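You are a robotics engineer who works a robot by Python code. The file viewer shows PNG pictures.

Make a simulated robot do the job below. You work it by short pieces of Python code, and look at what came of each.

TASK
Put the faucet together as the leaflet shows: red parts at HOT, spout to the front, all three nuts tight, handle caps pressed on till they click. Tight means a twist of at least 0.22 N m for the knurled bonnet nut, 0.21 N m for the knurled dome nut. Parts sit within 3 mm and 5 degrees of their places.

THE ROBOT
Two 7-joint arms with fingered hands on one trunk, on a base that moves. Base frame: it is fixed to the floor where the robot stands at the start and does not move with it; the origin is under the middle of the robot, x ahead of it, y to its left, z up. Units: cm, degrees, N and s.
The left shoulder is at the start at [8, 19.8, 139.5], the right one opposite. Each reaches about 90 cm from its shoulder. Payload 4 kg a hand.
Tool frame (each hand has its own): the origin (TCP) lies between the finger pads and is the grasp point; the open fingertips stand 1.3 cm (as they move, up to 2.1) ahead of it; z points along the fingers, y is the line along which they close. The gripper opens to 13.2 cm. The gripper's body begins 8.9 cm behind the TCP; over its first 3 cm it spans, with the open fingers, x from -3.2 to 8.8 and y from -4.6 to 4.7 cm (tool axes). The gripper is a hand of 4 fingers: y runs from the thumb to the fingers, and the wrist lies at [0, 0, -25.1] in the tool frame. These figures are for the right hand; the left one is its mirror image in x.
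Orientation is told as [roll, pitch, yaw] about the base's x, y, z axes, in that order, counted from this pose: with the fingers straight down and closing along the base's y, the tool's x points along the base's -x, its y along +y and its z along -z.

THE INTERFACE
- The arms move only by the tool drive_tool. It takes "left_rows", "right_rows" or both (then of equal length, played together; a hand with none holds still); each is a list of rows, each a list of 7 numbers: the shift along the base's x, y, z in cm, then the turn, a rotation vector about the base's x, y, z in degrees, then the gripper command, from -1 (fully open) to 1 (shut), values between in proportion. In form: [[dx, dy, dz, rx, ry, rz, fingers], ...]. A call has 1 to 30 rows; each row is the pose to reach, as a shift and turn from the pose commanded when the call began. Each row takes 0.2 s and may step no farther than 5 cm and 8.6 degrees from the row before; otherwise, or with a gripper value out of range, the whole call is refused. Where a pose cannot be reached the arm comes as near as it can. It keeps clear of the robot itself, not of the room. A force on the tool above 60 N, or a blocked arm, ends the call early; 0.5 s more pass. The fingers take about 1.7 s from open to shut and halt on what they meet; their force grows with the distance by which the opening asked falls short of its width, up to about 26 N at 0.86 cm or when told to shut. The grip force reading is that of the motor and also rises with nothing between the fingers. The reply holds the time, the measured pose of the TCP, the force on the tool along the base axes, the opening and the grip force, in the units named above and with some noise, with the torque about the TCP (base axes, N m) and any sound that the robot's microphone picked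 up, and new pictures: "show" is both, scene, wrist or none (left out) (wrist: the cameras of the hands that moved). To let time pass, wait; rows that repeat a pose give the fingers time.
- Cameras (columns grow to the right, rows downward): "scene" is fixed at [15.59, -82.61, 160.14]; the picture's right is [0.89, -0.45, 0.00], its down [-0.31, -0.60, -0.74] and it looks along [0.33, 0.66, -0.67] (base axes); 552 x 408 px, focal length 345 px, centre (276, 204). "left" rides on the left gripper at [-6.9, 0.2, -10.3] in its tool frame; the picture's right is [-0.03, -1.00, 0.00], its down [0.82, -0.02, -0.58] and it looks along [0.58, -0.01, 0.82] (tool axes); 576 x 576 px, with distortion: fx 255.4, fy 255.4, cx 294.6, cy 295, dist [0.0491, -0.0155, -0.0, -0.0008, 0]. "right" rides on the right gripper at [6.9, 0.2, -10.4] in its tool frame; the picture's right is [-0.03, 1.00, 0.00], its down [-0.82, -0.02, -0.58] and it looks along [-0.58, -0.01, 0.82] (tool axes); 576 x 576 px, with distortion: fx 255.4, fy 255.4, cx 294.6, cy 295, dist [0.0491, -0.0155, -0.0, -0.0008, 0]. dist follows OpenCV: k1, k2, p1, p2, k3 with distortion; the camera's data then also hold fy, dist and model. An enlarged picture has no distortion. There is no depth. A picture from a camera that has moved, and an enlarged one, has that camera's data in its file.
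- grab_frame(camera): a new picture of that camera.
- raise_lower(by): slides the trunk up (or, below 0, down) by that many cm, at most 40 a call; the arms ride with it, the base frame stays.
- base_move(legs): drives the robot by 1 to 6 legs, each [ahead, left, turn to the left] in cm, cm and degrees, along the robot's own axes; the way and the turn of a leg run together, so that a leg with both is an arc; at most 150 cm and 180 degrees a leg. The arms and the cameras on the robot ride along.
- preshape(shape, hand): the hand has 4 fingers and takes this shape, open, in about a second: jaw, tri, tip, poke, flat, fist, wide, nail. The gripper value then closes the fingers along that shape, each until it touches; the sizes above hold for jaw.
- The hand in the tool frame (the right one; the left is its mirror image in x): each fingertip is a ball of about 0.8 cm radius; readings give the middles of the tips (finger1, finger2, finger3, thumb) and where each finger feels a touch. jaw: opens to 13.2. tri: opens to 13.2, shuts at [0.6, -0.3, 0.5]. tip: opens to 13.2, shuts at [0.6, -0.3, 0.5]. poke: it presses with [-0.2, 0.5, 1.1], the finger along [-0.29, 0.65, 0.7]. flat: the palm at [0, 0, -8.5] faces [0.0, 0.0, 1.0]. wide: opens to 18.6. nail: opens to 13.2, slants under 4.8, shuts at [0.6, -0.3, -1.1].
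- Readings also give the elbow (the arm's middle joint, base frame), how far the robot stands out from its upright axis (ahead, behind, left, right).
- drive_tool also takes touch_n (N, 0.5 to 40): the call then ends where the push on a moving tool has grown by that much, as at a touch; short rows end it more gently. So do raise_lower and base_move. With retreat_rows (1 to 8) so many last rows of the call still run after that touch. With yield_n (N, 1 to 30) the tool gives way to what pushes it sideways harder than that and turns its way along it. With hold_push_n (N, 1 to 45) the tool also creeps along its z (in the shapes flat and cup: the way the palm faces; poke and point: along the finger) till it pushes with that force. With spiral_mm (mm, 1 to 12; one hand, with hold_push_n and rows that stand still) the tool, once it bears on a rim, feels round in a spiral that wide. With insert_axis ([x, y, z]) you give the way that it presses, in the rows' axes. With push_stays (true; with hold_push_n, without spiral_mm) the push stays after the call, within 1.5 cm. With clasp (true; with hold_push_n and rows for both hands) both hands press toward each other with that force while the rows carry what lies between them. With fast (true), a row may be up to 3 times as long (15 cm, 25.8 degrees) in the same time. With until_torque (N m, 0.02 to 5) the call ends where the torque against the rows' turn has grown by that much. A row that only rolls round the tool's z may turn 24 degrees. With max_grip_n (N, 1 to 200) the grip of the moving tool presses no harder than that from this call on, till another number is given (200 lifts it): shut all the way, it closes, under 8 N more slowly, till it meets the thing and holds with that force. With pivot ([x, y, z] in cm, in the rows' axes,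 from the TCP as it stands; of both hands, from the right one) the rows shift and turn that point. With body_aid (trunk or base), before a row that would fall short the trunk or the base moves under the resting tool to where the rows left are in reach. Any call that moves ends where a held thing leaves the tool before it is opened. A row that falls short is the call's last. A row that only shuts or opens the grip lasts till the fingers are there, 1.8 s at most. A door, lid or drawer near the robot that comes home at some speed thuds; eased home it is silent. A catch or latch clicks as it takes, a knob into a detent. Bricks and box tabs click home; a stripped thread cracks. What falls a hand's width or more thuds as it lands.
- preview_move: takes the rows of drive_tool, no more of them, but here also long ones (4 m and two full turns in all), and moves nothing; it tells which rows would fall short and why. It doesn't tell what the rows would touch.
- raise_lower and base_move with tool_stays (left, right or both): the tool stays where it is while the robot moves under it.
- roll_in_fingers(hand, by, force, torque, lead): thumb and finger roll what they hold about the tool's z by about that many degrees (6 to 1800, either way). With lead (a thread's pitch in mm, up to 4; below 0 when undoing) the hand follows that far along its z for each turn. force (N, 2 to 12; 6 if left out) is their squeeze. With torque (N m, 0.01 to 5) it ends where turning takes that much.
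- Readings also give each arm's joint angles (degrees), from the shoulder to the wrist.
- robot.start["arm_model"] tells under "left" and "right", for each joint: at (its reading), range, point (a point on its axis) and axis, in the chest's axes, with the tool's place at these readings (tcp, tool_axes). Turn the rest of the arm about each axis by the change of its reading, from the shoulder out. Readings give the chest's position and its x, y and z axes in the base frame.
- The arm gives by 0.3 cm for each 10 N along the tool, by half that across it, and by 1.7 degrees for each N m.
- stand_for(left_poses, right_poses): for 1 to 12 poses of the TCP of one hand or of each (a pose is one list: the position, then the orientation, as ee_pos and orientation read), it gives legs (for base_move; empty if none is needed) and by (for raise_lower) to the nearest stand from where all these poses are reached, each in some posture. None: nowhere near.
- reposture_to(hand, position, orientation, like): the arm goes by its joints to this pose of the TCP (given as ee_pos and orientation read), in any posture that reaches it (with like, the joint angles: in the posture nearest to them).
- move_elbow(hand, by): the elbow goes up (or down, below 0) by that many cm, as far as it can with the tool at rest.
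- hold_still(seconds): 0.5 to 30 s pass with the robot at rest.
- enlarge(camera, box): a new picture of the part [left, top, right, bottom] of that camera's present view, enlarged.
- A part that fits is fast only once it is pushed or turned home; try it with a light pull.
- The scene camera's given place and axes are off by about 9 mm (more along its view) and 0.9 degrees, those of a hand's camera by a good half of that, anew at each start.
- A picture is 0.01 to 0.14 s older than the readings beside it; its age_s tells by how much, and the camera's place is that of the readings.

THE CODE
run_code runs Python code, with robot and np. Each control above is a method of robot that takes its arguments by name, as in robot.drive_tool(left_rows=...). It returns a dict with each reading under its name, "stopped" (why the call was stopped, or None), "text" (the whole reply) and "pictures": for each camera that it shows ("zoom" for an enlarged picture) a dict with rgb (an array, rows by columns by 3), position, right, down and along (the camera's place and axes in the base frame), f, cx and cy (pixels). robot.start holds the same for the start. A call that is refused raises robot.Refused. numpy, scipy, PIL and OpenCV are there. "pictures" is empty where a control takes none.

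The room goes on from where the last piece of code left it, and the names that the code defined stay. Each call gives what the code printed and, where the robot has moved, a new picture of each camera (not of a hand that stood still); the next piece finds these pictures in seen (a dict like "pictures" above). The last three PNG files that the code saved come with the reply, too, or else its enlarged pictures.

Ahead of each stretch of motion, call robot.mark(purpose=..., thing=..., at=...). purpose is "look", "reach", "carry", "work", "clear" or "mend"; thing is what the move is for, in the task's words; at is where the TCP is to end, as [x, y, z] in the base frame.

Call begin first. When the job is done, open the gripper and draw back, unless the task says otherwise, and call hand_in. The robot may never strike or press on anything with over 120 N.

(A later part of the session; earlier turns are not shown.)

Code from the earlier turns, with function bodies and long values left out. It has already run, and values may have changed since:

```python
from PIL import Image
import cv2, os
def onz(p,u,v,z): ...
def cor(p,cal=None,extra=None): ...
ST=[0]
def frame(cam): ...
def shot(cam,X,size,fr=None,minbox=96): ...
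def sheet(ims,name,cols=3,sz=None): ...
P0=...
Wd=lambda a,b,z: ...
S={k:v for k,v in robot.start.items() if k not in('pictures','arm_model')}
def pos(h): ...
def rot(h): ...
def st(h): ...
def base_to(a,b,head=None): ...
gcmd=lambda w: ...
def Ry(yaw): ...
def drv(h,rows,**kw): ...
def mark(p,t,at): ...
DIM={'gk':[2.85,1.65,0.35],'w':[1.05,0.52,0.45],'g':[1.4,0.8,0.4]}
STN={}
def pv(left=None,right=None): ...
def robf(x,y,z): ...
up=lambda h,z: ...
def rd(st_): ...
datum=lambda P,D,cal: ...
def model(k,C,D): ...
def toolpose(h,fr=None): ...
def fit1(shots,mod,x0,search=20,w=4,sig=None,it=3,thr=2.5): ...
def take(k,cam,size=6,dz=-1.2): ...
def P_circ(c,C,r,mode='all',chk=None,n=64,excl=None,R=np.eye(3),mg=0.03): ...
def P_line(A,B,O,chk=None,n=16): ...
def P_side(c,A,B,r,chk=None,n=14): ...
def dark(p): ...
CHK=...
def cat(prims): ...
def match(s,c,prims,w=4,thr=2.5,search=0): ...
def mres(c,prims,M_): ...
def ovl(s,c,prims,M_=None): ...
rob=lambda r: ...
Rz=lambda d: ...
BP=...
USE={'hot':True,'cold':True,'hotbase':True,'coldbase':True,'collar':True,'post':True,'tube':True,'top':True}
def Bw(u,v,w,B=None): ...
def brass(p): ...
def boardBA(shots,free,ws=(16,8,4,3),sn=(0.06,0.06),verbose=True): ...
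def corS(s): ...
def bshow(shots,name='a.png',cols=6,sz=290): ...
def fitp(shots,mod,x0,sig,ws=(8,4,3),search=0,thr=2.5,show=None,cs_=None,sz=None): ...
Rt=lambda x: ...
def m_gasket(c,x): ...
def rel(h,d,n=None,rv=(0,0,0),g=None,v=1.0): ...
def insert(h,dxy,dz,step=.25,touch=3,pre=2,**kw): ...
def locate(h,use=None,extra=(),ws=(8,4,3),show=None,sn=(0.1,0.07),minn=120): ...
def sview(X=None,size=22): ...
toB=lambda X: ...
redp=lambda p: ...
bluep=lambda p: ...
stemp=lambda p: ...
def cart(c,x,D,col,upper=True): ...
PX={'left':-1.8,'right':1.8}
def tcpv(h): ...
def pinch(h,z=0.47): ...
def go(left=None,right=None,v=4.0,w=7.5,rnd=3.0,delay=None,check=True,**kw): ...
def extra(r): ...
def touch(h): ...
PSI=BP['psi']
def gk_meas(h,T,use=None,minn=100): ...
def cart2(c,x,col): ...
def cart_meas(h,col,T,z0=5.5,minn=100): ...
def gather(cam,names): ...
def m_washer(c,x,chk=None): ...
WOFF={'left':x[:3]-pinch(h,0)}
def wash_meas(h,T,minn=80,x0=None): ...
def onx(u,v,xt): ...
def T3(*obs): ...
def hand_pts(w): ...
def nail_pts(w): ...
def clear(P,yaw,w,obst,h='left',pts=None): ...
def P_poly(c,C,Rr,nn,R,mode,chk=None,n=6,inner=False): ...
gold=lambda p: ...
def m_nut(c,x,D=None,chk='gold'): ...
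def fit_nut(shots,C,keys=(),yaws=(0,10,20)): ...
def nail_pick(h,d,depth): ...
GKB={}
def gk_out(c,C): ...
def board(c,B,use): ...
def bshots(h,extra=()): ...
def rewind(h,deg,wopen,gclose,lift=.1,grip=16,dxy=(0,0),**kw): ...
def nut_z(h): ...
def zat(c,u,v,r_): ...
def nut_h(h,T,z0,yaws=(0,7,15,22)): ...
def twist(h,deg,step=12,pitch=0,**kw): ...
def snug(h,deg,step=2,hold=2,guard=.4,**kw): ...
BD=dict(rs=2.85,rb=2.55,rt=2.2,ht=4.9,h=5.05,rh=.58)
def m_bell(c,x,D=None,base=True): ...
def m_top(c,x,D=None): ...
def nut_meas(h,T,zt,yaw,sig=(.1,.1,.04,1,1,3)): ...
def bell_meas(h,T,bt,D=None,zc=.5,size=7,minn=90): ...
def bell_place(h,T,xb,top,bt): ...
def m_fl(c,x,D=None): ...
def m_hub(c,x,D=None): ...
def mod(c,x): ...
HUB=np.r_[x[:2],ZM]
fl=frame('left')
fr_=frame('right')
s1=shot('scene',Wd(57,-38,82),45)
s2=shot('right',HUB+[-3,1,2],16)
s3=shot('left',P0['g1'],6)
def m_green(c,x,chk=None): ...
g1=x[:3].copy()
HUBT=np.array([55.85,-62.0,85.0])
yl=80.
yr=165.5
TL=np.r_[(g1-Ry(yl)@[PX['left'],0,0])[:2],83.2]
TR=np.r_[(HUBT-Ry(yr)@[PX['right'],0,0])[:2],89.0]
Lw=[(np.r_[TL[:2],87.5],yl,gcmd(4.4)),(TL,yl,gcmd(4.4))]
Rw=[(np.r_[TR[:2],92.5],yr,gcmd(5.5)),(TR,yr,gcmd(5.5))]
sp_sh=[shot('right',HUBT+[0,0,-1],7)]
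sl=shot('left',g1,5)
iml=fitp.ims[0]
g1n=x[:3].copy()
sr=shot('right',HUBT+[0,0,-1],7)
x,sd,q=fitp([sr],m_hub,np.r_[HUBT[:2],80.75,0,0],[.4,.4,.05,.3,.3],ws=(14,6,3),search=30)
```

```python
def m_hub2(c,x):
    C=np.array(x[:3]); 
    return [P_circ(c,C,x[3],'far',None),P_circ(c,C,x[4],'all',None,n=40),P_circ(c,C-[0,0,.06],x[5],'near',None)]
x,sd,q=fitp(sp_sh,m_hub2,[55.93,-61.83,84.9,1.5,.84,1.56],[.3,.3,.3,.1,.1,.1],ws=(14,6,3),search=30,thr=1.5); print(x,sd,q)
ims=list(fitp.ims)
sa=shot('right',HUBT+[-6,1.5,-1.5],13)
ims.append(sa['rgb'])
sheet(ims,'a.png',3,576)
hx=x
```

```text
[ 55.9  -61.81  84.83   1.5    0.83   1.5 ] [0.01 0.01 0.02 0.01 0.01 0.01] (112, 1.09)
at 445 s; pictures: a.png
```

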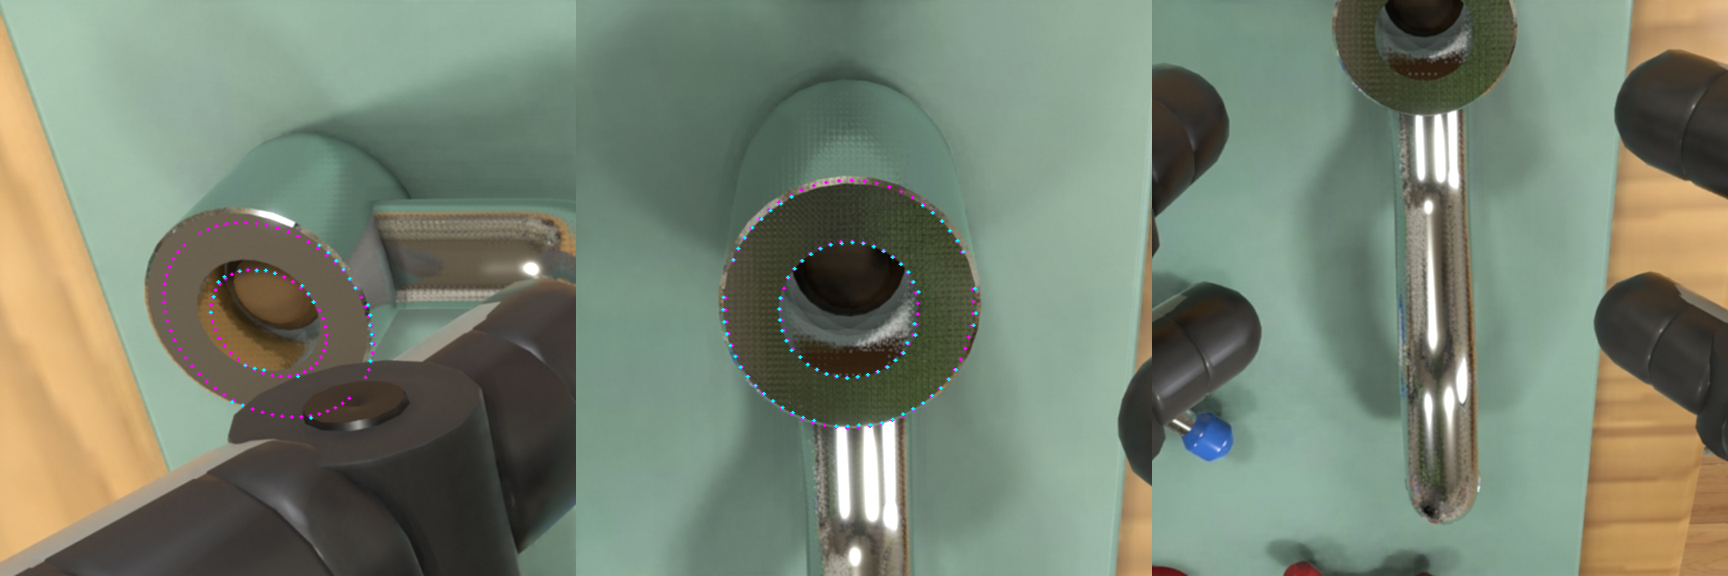

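```python
c=cor(sa); Hc=np.array([55.92,-61.82])
print(sa['rgb'].shape)
for (u,v,z) in [((1398+1463)/2-1152,150,82.4),((1401+1472)/2-1152,300,84.2),((1404+1477)/2-1152,420,85.2),((1408+1479)/2-1152,490,84.3)]:
    X=onz(c,u,v,z); d=Hc-X[:2]; print(X,np.linalg.norm(d),np.degrees(np.arctan2(d[1],d[0])), rot('right').T@(X-tcpv('right')[0]))
print(rot('right').T@(np.r_[Hc,84.9]-tcpv('right')[0]), Hc-pinch('right',0)[:2])
big=cv2.resize(sa['rgb'][:,170:400],None,fx=2,fy=2,interpolation=cv2.INTER_CUBIC); Image.fromarray(big).save('a.png')
```

```text
(576, 576, 3)
[ 52.66 -61.04  82.4 ] 3.356228480844924 -13.496746563469378 [-1.53  0.14  6.52]
[ 50.04 -60.42  84.2 ] 6.045063696397705 -13.386494108061449 [-4.22  0.2   4.73]
[ 47.53 -59.81  85.2 ] 8.631837469619926 -13.496175557817429 [-6.81  0.24  3.73]
[ 44.38 -59.05  84.3 ] 11.863616577469818 -13.513157066065046 [-10.04   0.3    4.64]
[1.82 0.07 4.02] [-0.   -0.07]
at 445 s; pictures: a.png
```

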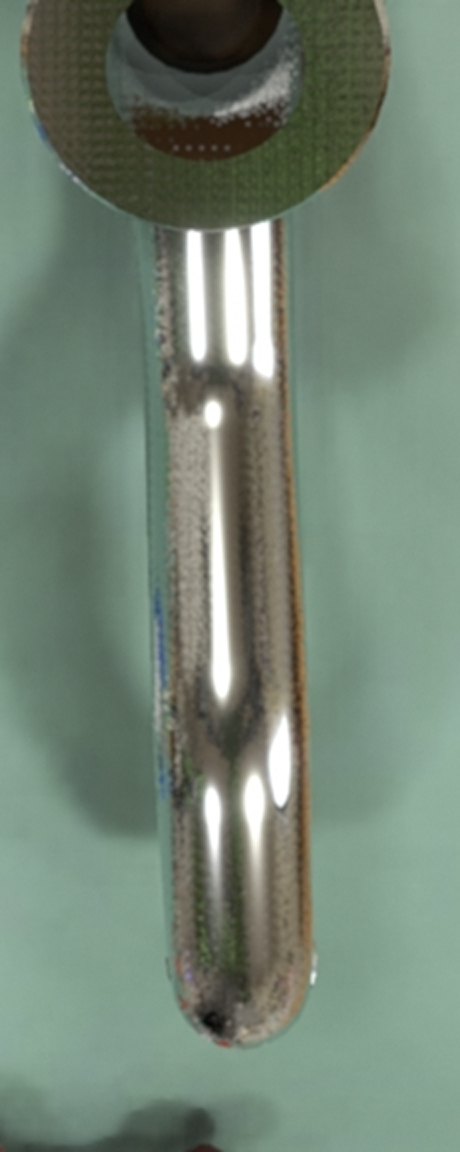

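```python
yr=166.3
TR=np.r_[(np.r_[Hc,0]-Ry(yr)@[PX['right'],0,0])[:2]+(pos('right')-tcpv('right')[0])[:2],82.8]
TL=np.r_[pos('left')[:2]+[.04,.04],81.15]
mark('reach','green ring and spout',TL)
go([(TL,None,None)],[(np.r_[TR[:2],86.5],yr,gcmd(4.6)),(TR,yr,gcmd(4.6))],v=1.5,rnd=.5)
sl=shot('left',g1,5); x,sd,q=fitp([sl],m_green,np.r_[g1n[:2],81.19,0,0],[.4,.4,.02,.3,.3],ws=(14,6,3),search=30); print(x,sd,q); iml=fitp.ims[0]
dl=x[:2]-pinch('left',0)[:2]; print('need',dl)
sr=shot('right',HUBT+[0,0,-1],7)
x,sd,q=fitp([sr],lambda c,x:m_hub2(c,np.r_[x,1.5,.83,1.52]),[55.92,-61.82,84.85],[.3,.3,.3],ws=(14,6,3),search=30,thr=1.5); print(x,sd,q,'need',x[:2]-pinch('right',0)[:2])
sheet([iml,fitp.ims[0],frame('left'),frame('right')],'a.png',2,576)
```

```text
left t 446.2 pos [ 48.16 -38.51  81.42] ab [ 55.77 -26.3 ] ori [-0.1, 0.1, 80.0] F [0.4, -0.4, 0.3] T [0.03, -0.01, 0.0] open 4.3 grip 0.1
right t 446.2 pos [ 54.01 -61.68  82.67] ab [ 66.83 -47.48] ori [-0.1, -0.1, 166.4] F [0.3, -0.1, -0.2] T [0.04, 0.0, 0.0] open 4.65 grip 0.0
[ 48.42 -36.68  81.23  -0.46   0.06] [0.   0.01 0.02 0.25 0.27] (121, 0.78)
need [-0.05  0.05]
[ 55.79 -61.95  84.77] [0.02 0.01 0.03] (72, 0.98) need [0.11 0.09]
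at 446 s; pictures: scene, right, left, a.png
```

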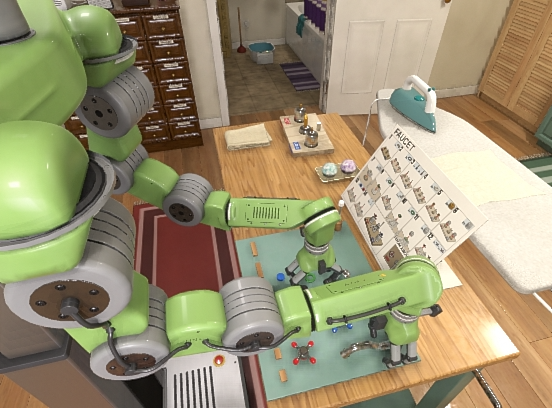

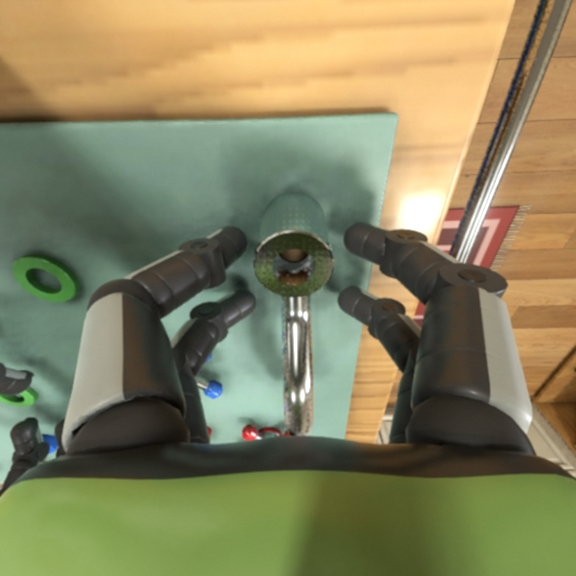

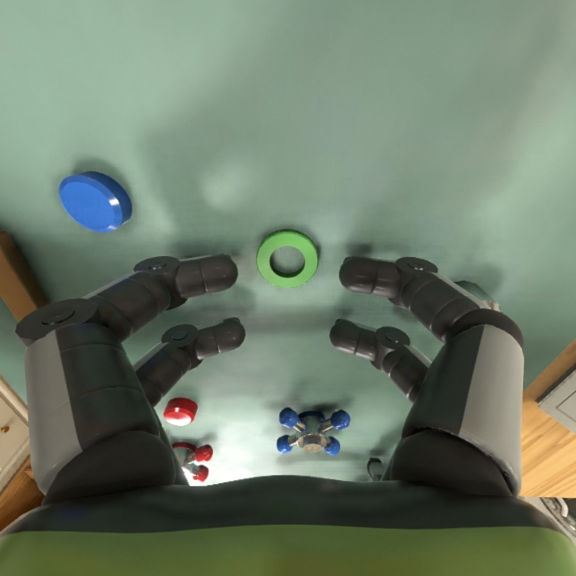

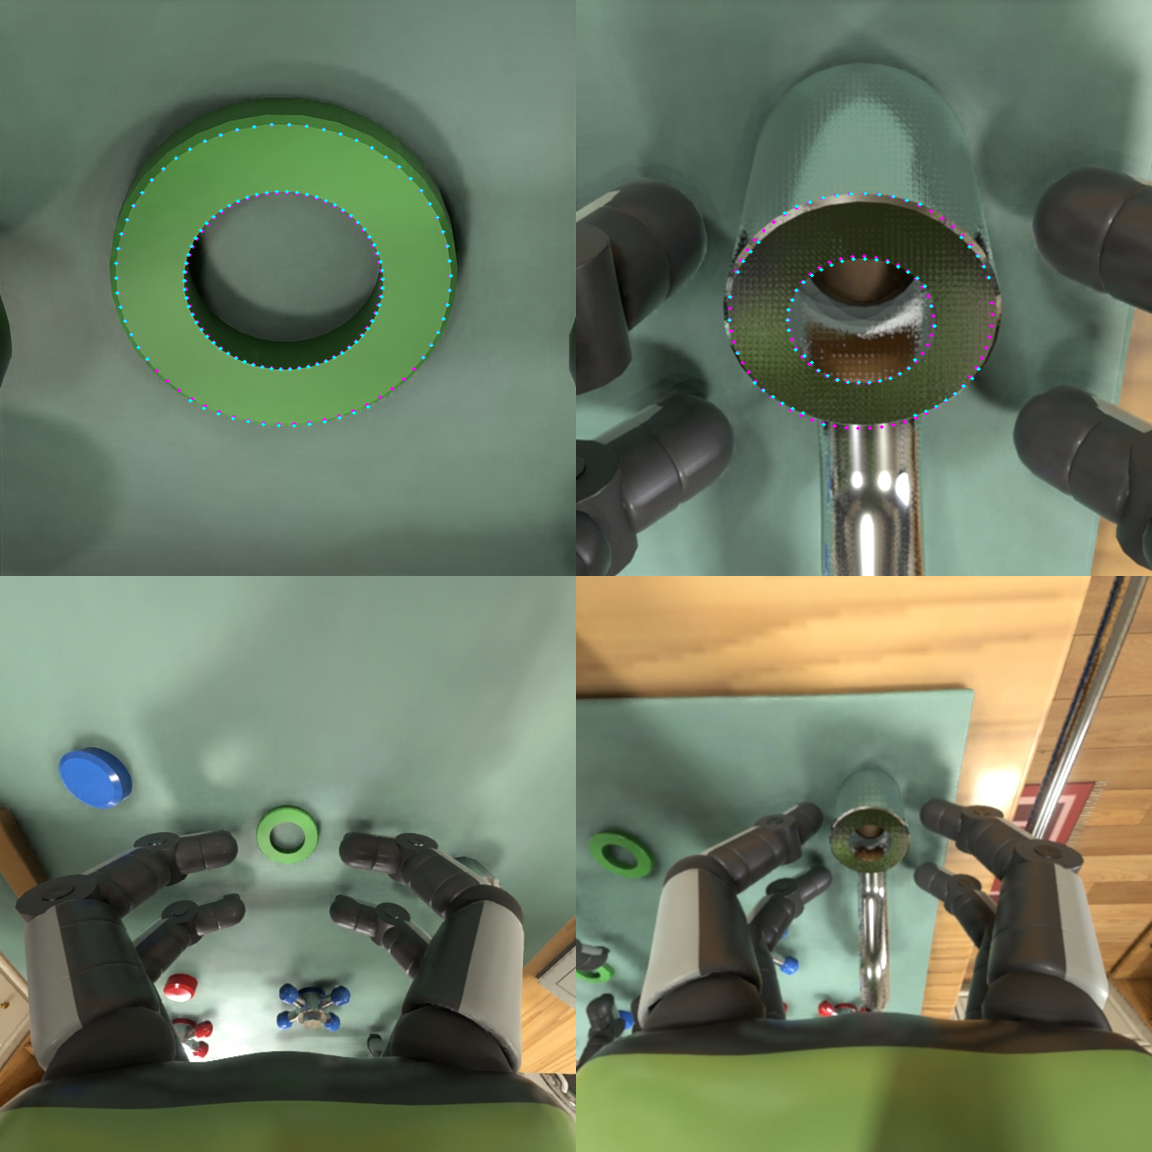

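```python
nail_pick('left',dl*.7,1.4)
r=drv('right',[[.09,.07,.04,0,0,0,gcmd(3.8)],[.09,.07,.04,0,0,0,1],[.09,.07,.04,0,0,0,1],[.09,.07,.04,0,0,0,1]],max_grip_n=18); touch('right'); print(S['right_fingertips'])
sl=shot('left',pinch('left',-.6),5); sr=shot('right',pinch('right',-1),8)
sheet([sl,sr],'a.png',2,576)
```

```text
STOPPED: stopped in row 6 (left hand): the force on the tool changed by as much as was asked; the commanded pose now lies on the row's line, as far along as the tool got
left t 447.9 pos [ 48.05 -38.43  80.56] ab [ 55.65 -26.25] ori [0.0, 0.0, 80.0] F [-0.4, 0.4, 2.0] T [0.01, 0.05, 0.0] open 4.33 grip 0.0
left touch [[-1.88, 2.61, -0.29], None, None, None]
left t 450.3 pos [ 48.29 -38.35  80.48] ab [ 55.86 -26.11] ori [-0.2, 0.0, 80.0] F [0.2, 1.3, 4.5] T [0.07, 0.02, 0.0] open 1.22 grip 5.1
left touch [[-1.88, 1.52, -0.82], None, None, [-1.87, -1.41, -0.77]]
left t 451.4 pos [ 48.23 -38.31  82.97] ab [ 55.8  -26.09] ori [-0.1, 0.1, 80.0] F [0.8, 0.8, -0.5] T [0.05, 0.01, 0.01] open 1.05 grip 5.3
left touch [[-1.85, 1.48, -0.39], None, None, [-1.68, -1.4, -0.41]]
[[-1.84, 1.97, -0.99], [1.83, 0.55, -1.07], [1.78, -0.73, -1.1], [-1.93, -1.91, -1.01]]
right t 454.1 pos [ 54.   -61.63  82.6 ] ab [ 66.81 -47.44] ori [-0.1, 0.0, 166.4] F [-2.4, -0.5, 0.9] T [-0.01, -0.02, -0.01] open 2.12 grip 18.3
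right touch [[1.93, 1.6, 0.5], [-1.82, 0.76, 0.32], [-1.89, -0.75, 0.3], [1.85, -1.48, 0.57]]
[[1.83, 1.96, 0.5], [-1.86, 1.22, 0.54], [-1.78, -1.21, 0.55], [1.77, -1.95, 0.51]]
at 454 s; pictures: scene, right, left, a.png
```

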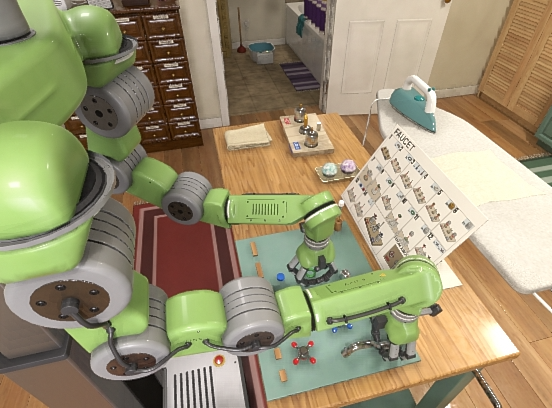

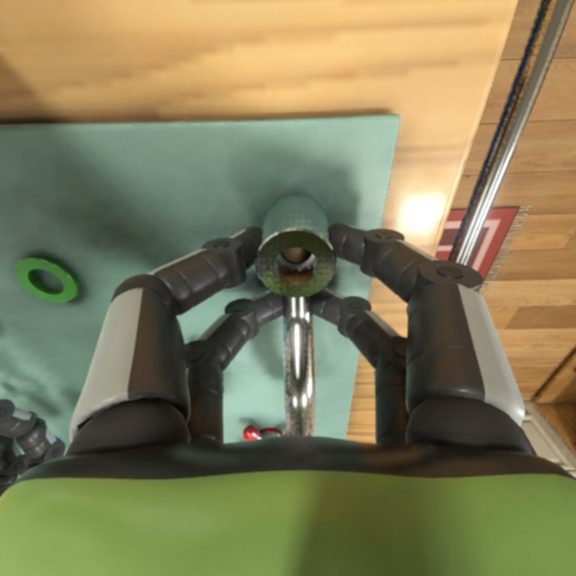

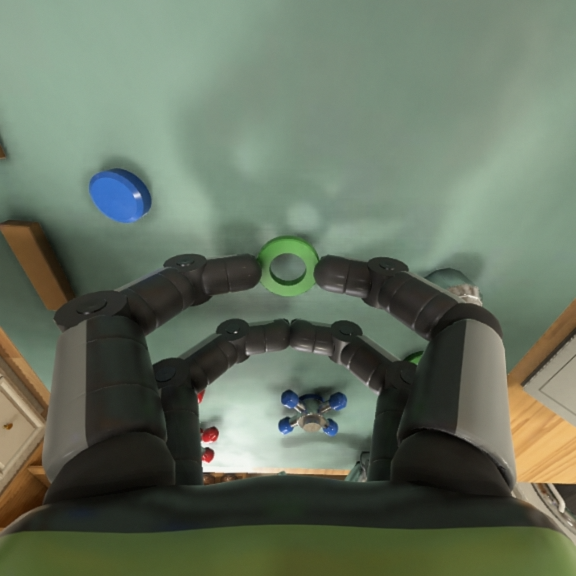

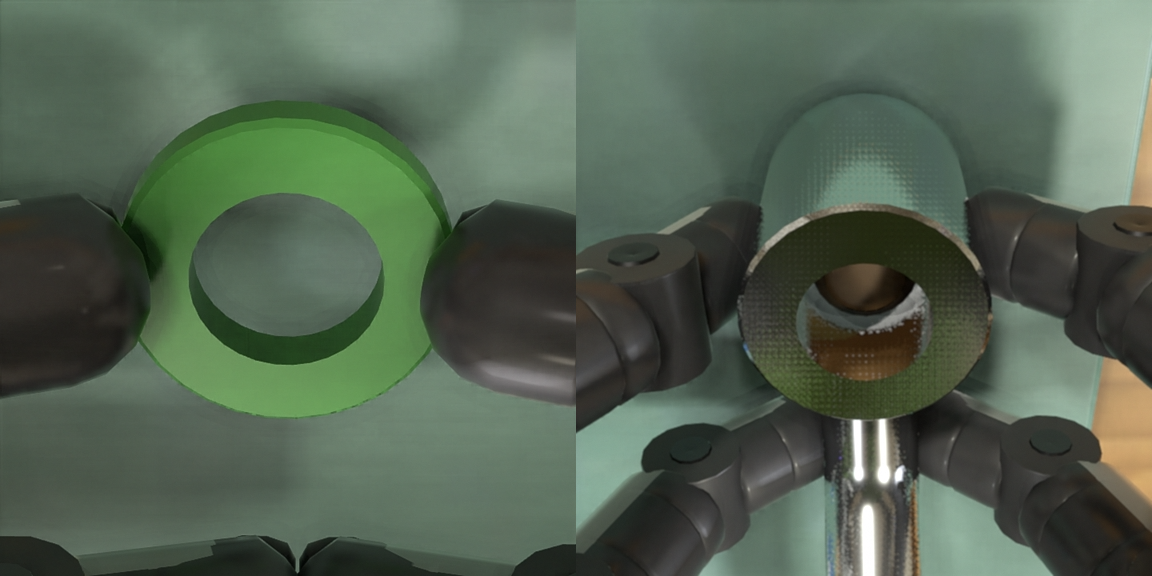

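```python
def m_hub3(c,x):
    C=np.array(x[:3]); R=Rt(x[3:5]); z=R[:,2]
    return [P_circ(c,C,1.49,'far',None,R=R),P_circ(c,C,.835,'all',None,n=40,R=R),P_circ(c,C-.07*z,1.565,'near',None,R=R),P_circ(c,C-4.1*z,1.565,'near',None,R=R,mg=.25)]
def hub_tool(show=True):
    h='right'; s=shot(h,pinch(h,-.5),7.5); p,R=tcpv(h); c=cor(s)
    x,sd,q=fitp([s],m_hub3,np.r_[pinch(h,-2.2),0,0],[.3,.3,.3,3,3],ws=(12,6,3),search=20,thr=1.5,cs_=[c])
    print('hub top in tool',R.T@(x[:3]-p),'tilt',x[3:],sd,q); return x
x0h=hub_tool(); im0=fitp.ims[0]
mark('carry','green ring and spout',Wd(60,-45,96))
r=drv('right',[[0,0,z,0,0,0,1] for z in(.2,.5,1.0,1.6,2.3,3.0,3.7,4.4,5.0)],touch_n=7); touch('right'); print(S['right_fingertips'])
x1h=hub_tool(); sheet([im0,fitp.ims[0],shot('scene',HUBT+[-4,1,0],18)],'a.png',3,576)
```

```text
hub top in tool [ 2.   -0.01 -2.43] tilt [-1.23 -2.21] [0.02 0.01 0.04 0.63 0.73] (90, 0.55)
right t 457.3 pos [ 54.17 -61.55  87.7 ] ab [ 66.96 -47.32] ori [-0.1, 0.0, 166.4] F [-0.2, 0.0, -2.4] T [-0.01, -0.05, 0.01] open 2.13 grip 18.0
right touch [[1.96, 1.57, 0.34], [-1.77, 0.84, 0.29], [-1.79, -0.8, 0.4], [1.9, -1.54, 0.47]]
[[1.83, 1.96, 0.5], [-1.86, 1.22, 0.54], [-1.78, -1.21, 0.55], [1.77, -1.95, 0.51]]
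hub top in tool [ 2.01 -0.01 -2.46] tilt [-0.69 -2.67] [0.01 0.01 0.02 0.49 0.21] (96, 0.75)
at 457 s; pictures: scene, right, a.png
```

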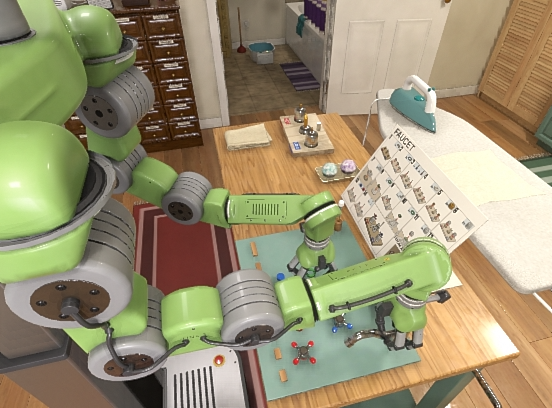

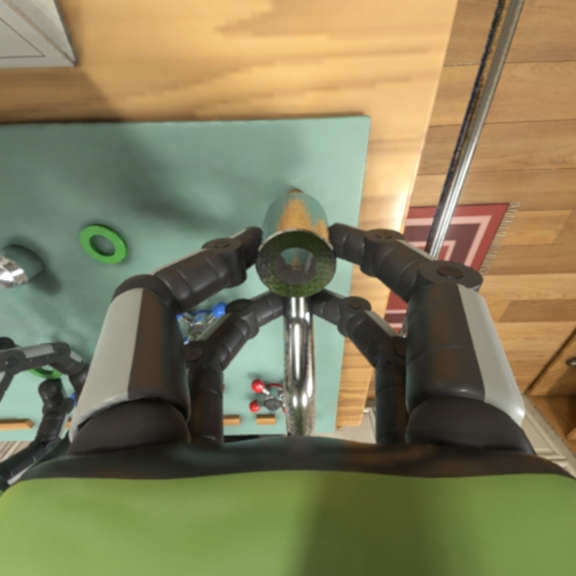

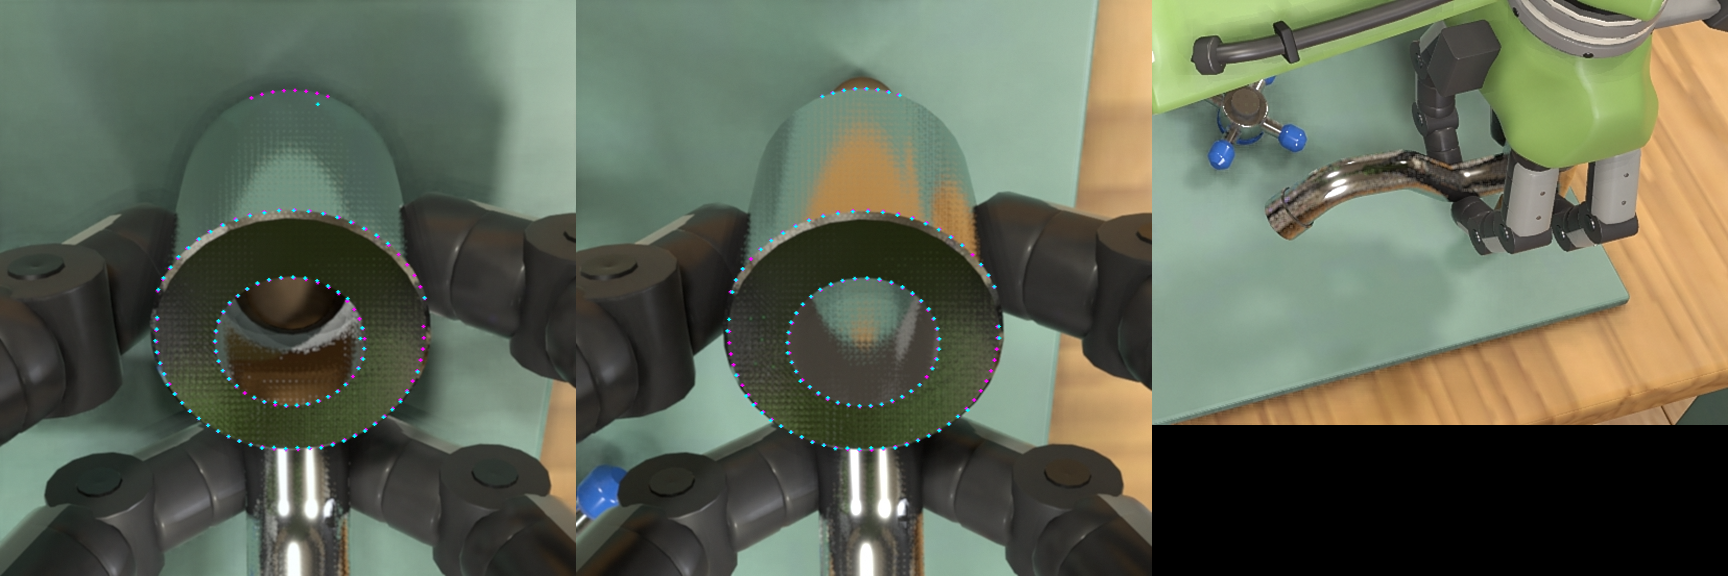

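```python
Lw=[(up('left',88),None,None),(robf(50,11,96),PSI,None)]
Rw=[(up('right',91),None,None),(robf(52,-14,96),180+PSI,None)]
print(pv(Lw,Rw))
mark('carry','green ring and spout',Bw(-12,0,13))
go(Lw,Rw)
touch('left'); touch('right')
base_to(11.8,47)
touch('left'); touch('right'); st('left'); st('right')
```

```text
every row is in reach
left t 461.1 pos [ 54.57 -31.36  96.03] ab [ 60.35 -17.86] ori [0.1, 0.2, -17.0] F [-0.1, -0.5, -0.3] T [0.0, 0.02, 0.02] open 1.06 grip 4.7
right t 461.1 pos [ 50.67 -56.04  95.98] ab [ 62.28 -42.77] ori [0.0, 0.1, 162.7] F [-0.3, 0.8, -1.8] T [0.0, -0.05, 0.0] open 2.13 grip 18.5
left touch [[-1.82, 1.44, -0.39], None, None, [-1.7, -1.41, -0.33]]
right touch [[1.93, 1.65, 0.55], [-1.76, 0.83, 0.29], [-1.73, -0.67, 0.33], [1.87, -1.48, 0.52]]
base [11.33 46.09] -13.5 chest [22.27, 42.41, 130.26]
left touch [[-1.81, 1.35, -0.35], None, None, [-1.8, -1.51, -0.31]]
right touch [[2.03, 1.64, 0.46], [-1.83, 0.72, 0.21], [-1.74, -0.74, 0.3], [1.99, -1.52, 0.4]]
left t 465.2 pos [73.   41.59 95.95] ab [61.37 57.38] ori [0.0, 0.1, -16.7] F [0.4, 0.2, 0.0] T [0.0, -0.02, 0.0] open 1.06 grip 4.5
right t 465.2 pos [69.25 16.99 96.  ] ab [63.43 32.58] ori [0.1, 0.1, 162.8] F [0.1, 0.3, -2.0] T [-0.04, -0.06, -0.03] open 2.13 grip 18.3
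at 465 s; pictures: scene, right, left
```

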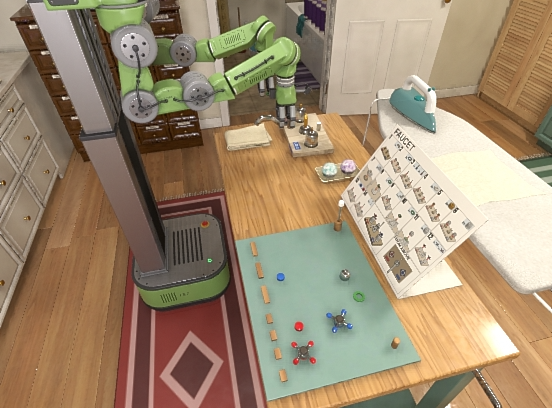

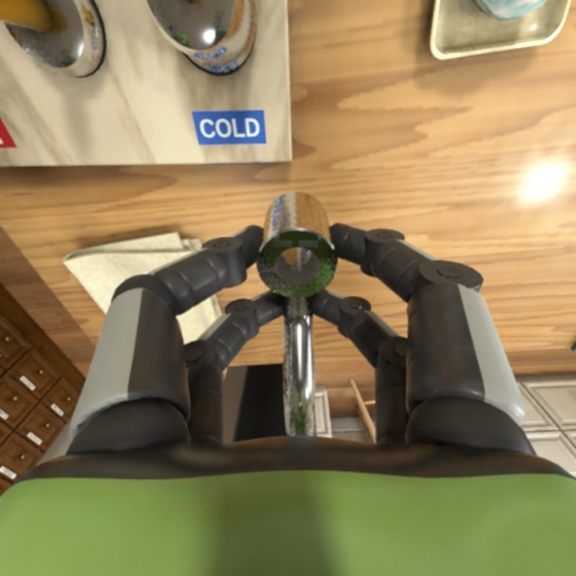

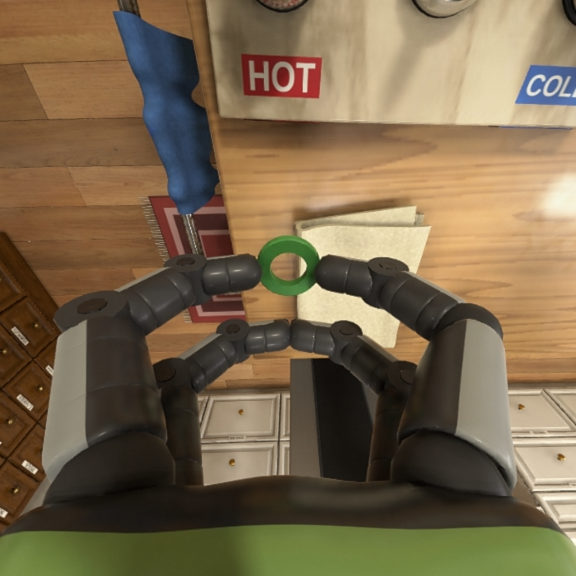

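```python
h='left'
locate(h,minn=40)
POST=Bw(0,0,0); print(POST)
# ring in tool
s=shot(h,pinch(h,-.6),5); x,sd,q=fitp([s],m_green,np.r_[pinch(h,-.6),0,0],[.3,.3,.2,6,6],ws=(12,6,3),search=20,cs_=[cor(s)])
GT=rot(h).T@(x[:3]-tcpv(h)[0]); print('ring in tool',GT,x[3:],sd,q); im=fitp.ims[0]
print(STN.get((h,ST[0])))
sh=corS(s)['position']-cor(s)['position']; print('shift',sh)
T=np.r_[(POST-Ry(PSI)@GT)[:2]-(tcpv(h)[0]-pos(h))[:2],91.6]
print(T,pv([(np.r_[T[:2],94],PSI,None),(T,PSI,None)]), pv([(np.r_[T[:2],84.2],PSI,None)]))
sheet([im],'a.png',1)
```

```text
locate left [ 0.04  0.07  0.03 -0.01 -0.01  0.03] sd [0.03 0.03 0.03] good 63 of 63 0.06
[84.99 28.24 82.34]
ring in tool [-1.85 -0.01 -0.51] [ 0.61 -0.05] [0.02 0.01 0.04 0.61 0.65] (106, 0.68)
[ 0.04  0.07  0.03 -0.01 -0.01  0.03]
shift [-0.08 -0.02  0.02]
[83.29 28.54 91.6 ] every row is in reach every row is in reach
at 465 s; pictures: scene, a.png
```

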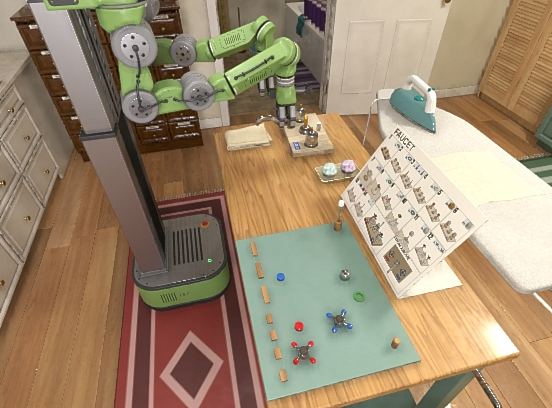

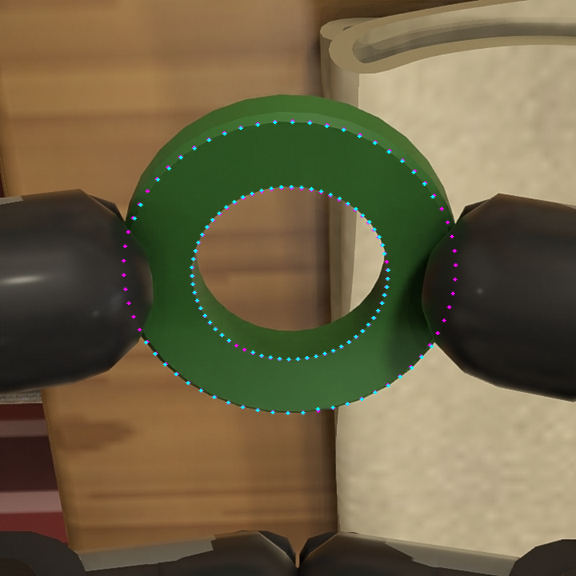

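```python
T[2]=91.2
mark('carry','green ring',np.r_[T[:2],84.2])
go([(np.r_[T[:2],94],PSI,None),(T,PSI,None)])
def green_meas(h,minn=60,T=None):
    T=POST if T is None else T
    locate(h,minn=minn); s=shot(h,pinch(h,-.3),5.5); c=corS(s); sh=c['position']-cor(s)['position']
    x,sd,q=fitp([s],m_green,np.r_[tcpv(h)[0]+sh+rot(h)@GT,0,0],[.2,.2,.03,4,4],ws=(10,5,3),search=12)
    R=Rt(x[3:5]); b=x[:3]-R[:,2]*.43
    print(x,sd,q,'need',T[:2]-b[:2],'bottom z',b[2],'in tool',rot(h).T@(x[:3]-sh-tcpv(h)[0])); return x,b
x,b=green_meas(h); im=fitp.ims[0]
bshow(locate.sh,'b.png'); sheet([im],'a.png',1)
```

```text
left t 467.1 pos [83.41 28.29 91.37] ab [74.58 46.85] ori [0.1, 0.2, -17.0] F [1.4, 0.2, -0.1] T [0.01, 0.0, -0.01] open 1.02 grip 4.8
locate left [ 0.01  0.13  0.01 -0.03 -0.    0.02] sd [0.02 0.03 0.02] good 50 of 50 0.13
[84.98 27.96 91.82  0.38  0.5 ] [0.01 0.01 0.03 0.65 0.51] (104, 0.57) need [0.01 0.27] bottom z 91.39375709736893 in tool [-1.9   0.01 -0.5 ]
at 467 s; pictures: scene, left, b.png, a.png
```

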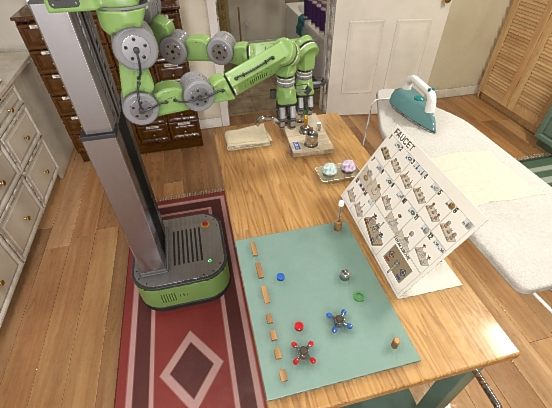

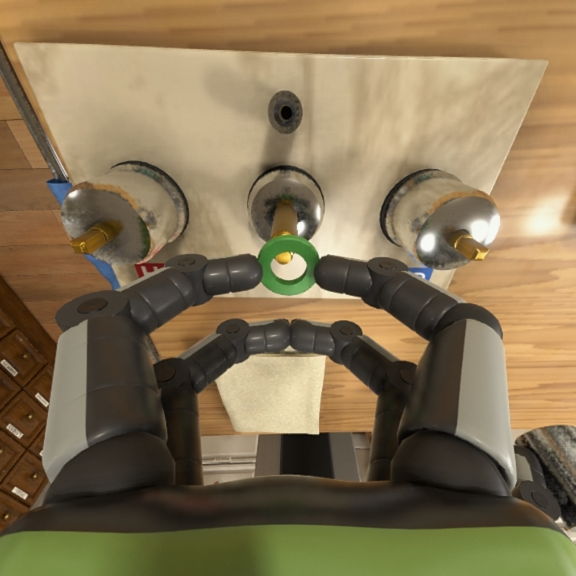

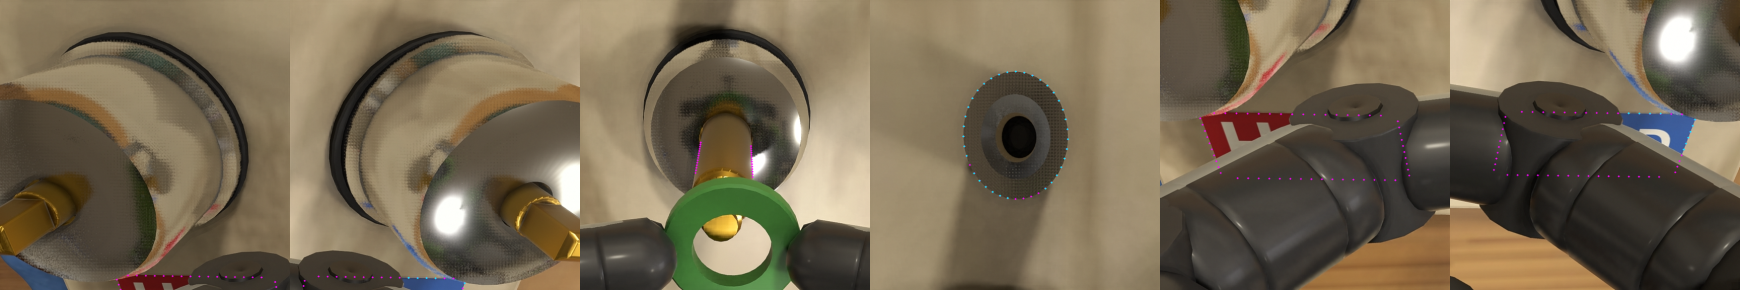

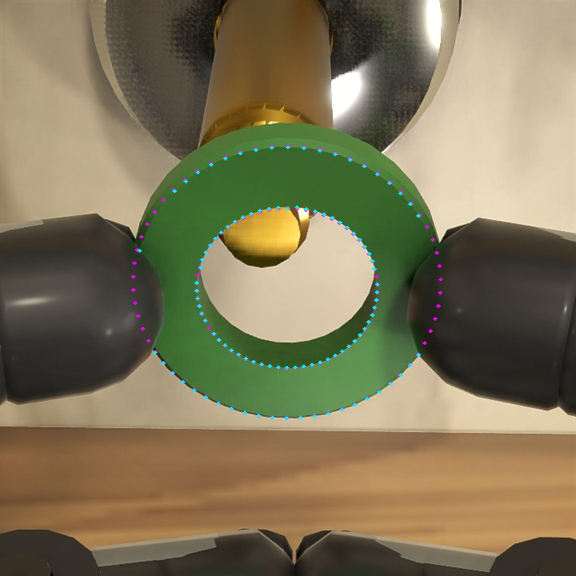

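```python
print(BP); print(BD); print(CHK.keys())
s=shot(h,Bw(0,0,7.5),4); c=corS(s)
PR=[P_circ(c,Bw(0,0,8.16),.40,'all',None)]+P_side(c,Bw(0,0,3),Bw(0,0,6.7),.785)+[P_circ(c,Bw(0,0,6.7),.785,'near',None)]
sheet([ovl(s,c,PR,match(s,c,PR,w=4))],'a.png',1)
```

```text
{'x': np.float64(84.98687202388668), 'y': np.float64(28.235415902269832), 'z': np.float64(82.33669526586729), 'psi': np.float64(-17.103340950762377), 'dv': np.float64(10.1258787865595), 'ro': np.float64(1.5818103706686395), 'ri': np.float64(1.0923543090298433), 'hv': np.float64(2.945080851490351), 'rc': np.float64(1.5828375931583902), 'rp': np.float64(0.7850678613039297), 'ut': np.float64(5.777767041998379), 'rt': np.float64(0.891996598925822), 'ht': np.float64(3.3851028878048917), 'u0': np.float64(-7.071300600895091), 'u1': np.float64(-4.885414639815129), 'v0': np.float64(7.336166685289923), 'v1': np.float64(12.910411732645663), 'hl': 0.0, 'htop': np.float64(8.164669648736156), 'rtop': np.float64(0.3959994134760359)}
{'rs': 2.78, 'rb': 2.55, 'rt': 2.29, 'ht': 4.77, 'h': 5.07, 'rh': 0.57}
dict_keys(['brass', 'brass_in', 'red', 'blue', 'nd', 'dark', 'dark_in', 'R', 'B', 'stem', 'gold', 'nd2'])
at 467 s; pictures: a.png
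```

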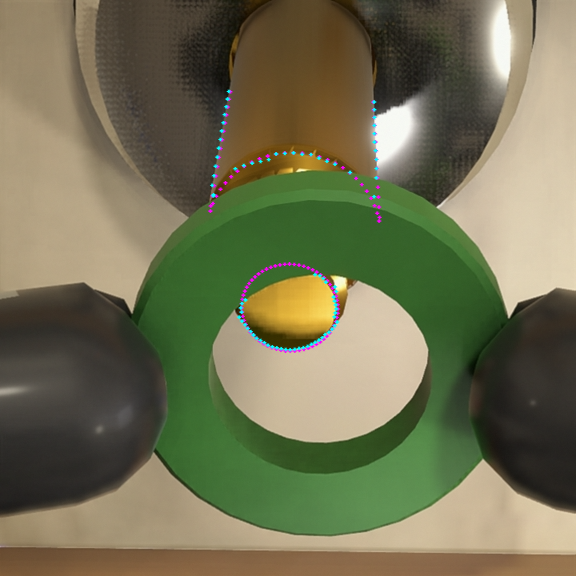

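```python
print(GKB)
# calibrate board outline from this registered view
fr=frame(h); c=corS(fr)
for uv in [(15,42),(548,61)]:
    X=onz(c,*uv,BP['z']); d=X-POST; print(Rz(-PSI)@d if False else np.array([[np.cos(np.radians(PSI)),np.sin(np.radians(PSI))],[-np.sin(np.radians(PSI)),np.cos(np.radians(PSI))]])@d[:2])
r=insert(h,POST[:2]-b[:2],b[2]-89.55,step=.4,touch=2.0,pre=2)
USE.update({'gk1':True,'gk0':True,'gk-1':True})
x,b=green_meas(h); im=fitp.ims[0]
s=shot(h,Bw(0,0,7.5),4); c=corS(s)
PR=[P_circ(c,Bw(0,0,8.16),.40,'all',None)]+P_side(c,Bw(0,0,3),Bw(0,0,6.7),.785)+[P_circ(c,Bw(0,0,6.7),.785,'near',None)]
bshow(locate.sh,'b.png'); sheet([im,ovl(s,c,PR,match(s,c,PR,w=4))],'a.png',2)
```

```text
{1: array([-0.  ,  0.02]), -1: array([-0.02,  0.05]), 0: array([ 0.03, -0.  ])}
[ 8.46 14.63]
[  8.38 -14.8 ]
left t 469.6 pos [83.36 28.66 89.51] ab [74.45 47.2 ] ori [0.0, 0.1, -17.0] F [1.0, -0.1, 0.5] T [-0.02, -0.01, 0.01] open 1.02 grip 5.4
locate left [ 0.03  0.11  0.11 -0.03 -0.04  0.07] sd [0.01 0.02 0.01] good 95 of 123 0.35
[84.96 28.25 89.91  0.35  0.33] [0.01 0.01 0.03 0.66 0.5 ] (103, 0.63) need [ 0.03 -0.01] bottom z 89.47806325409196 in tool [-1.89  0.01 -0.49]
at 470 s; pictures: scene, left, b.png, a.png
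```

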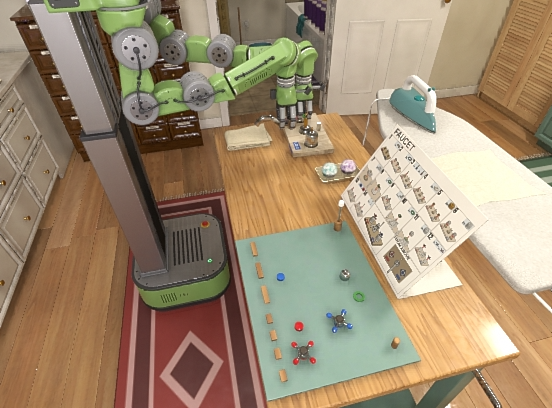

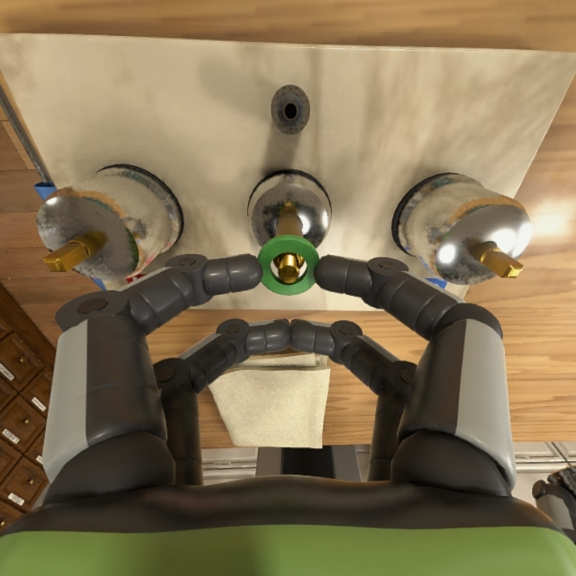

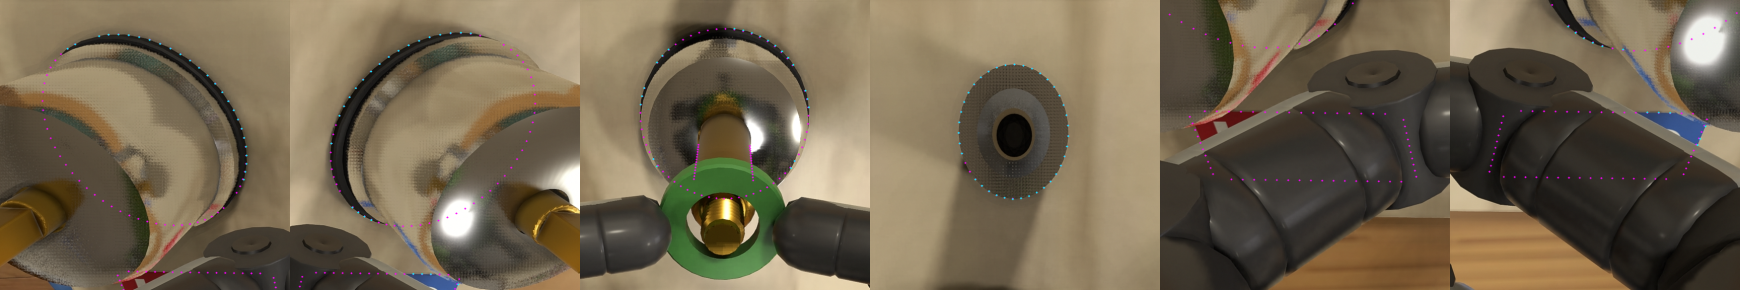

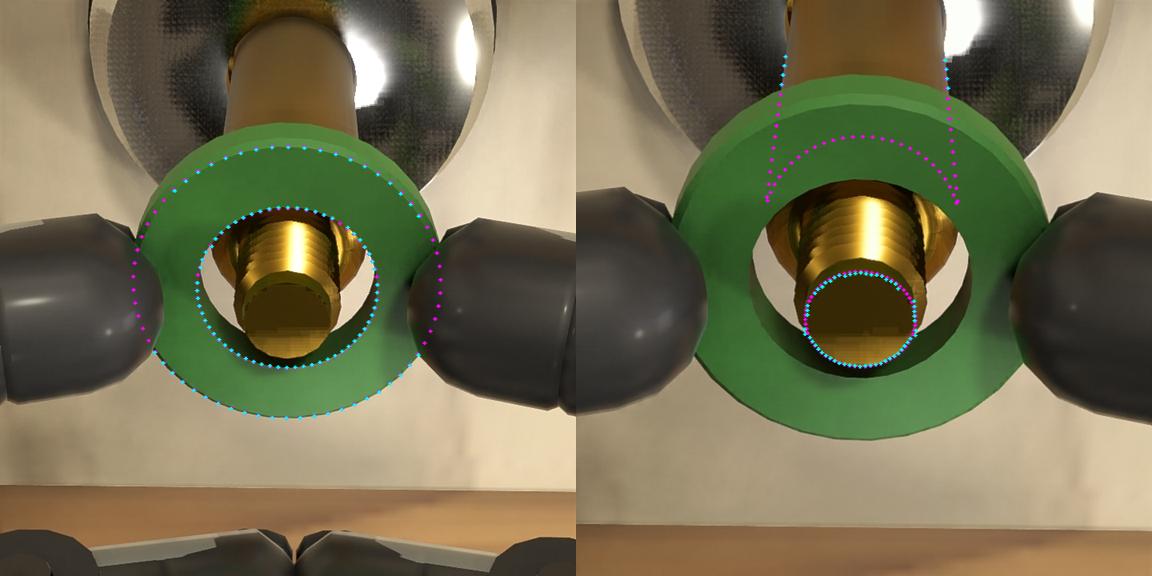

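```python
d=POST[:2]-b[:2]
zs=[.15,.35,.55,.8,1.1,1.5,1.9,2.3,2.7,3.1,3.5,3.9,4.3,4.6,4.85,5.05,5.2,5.35,5.5]
r=drv(h,[[d[0],d[1],-z,0,0,0,1] for z in zs],touch_n=2.5); touch(h)
x,b=green_meas(h,minn=50); sheet([fitp.ims[0],sview(Bw(0,0,3),16)],'a.png',2,576)
```

```text
STOPPED: stopped in row 6 (left hand): the force on the tool changed by as much as was asked; the commanded pose now lies on the row's line, as far along as the tool got
left t 471.3 pos [83.41 28.71 88.65] ab [74.49 47.26] ori [0.0, 0.1, -17.0] F [1.7, -0.5, -0.1] T [0.0, -0.01, 0.02] open 1.04 grip 4.7
left touch [[-1.79, 1.49, -0.29], None, None, [-1.94, -1.41, -0.26]]
locate left [ 0.07 -0.02  0.22  0.01  0.04 -0.01] sd [0.01 0.02 0.01] good 92 of 124 0.38
[84.97 28.27 89.15 -2.23 -5.96] [0.01 0.01 0.03 0.47 0.39] (96, 0.54) need [-0.03 -0.02] bottom z 88.72170290351431 in tool [-1.91  0.03 -0.49]
at 471 s; pictures: scene, left, a.png
```

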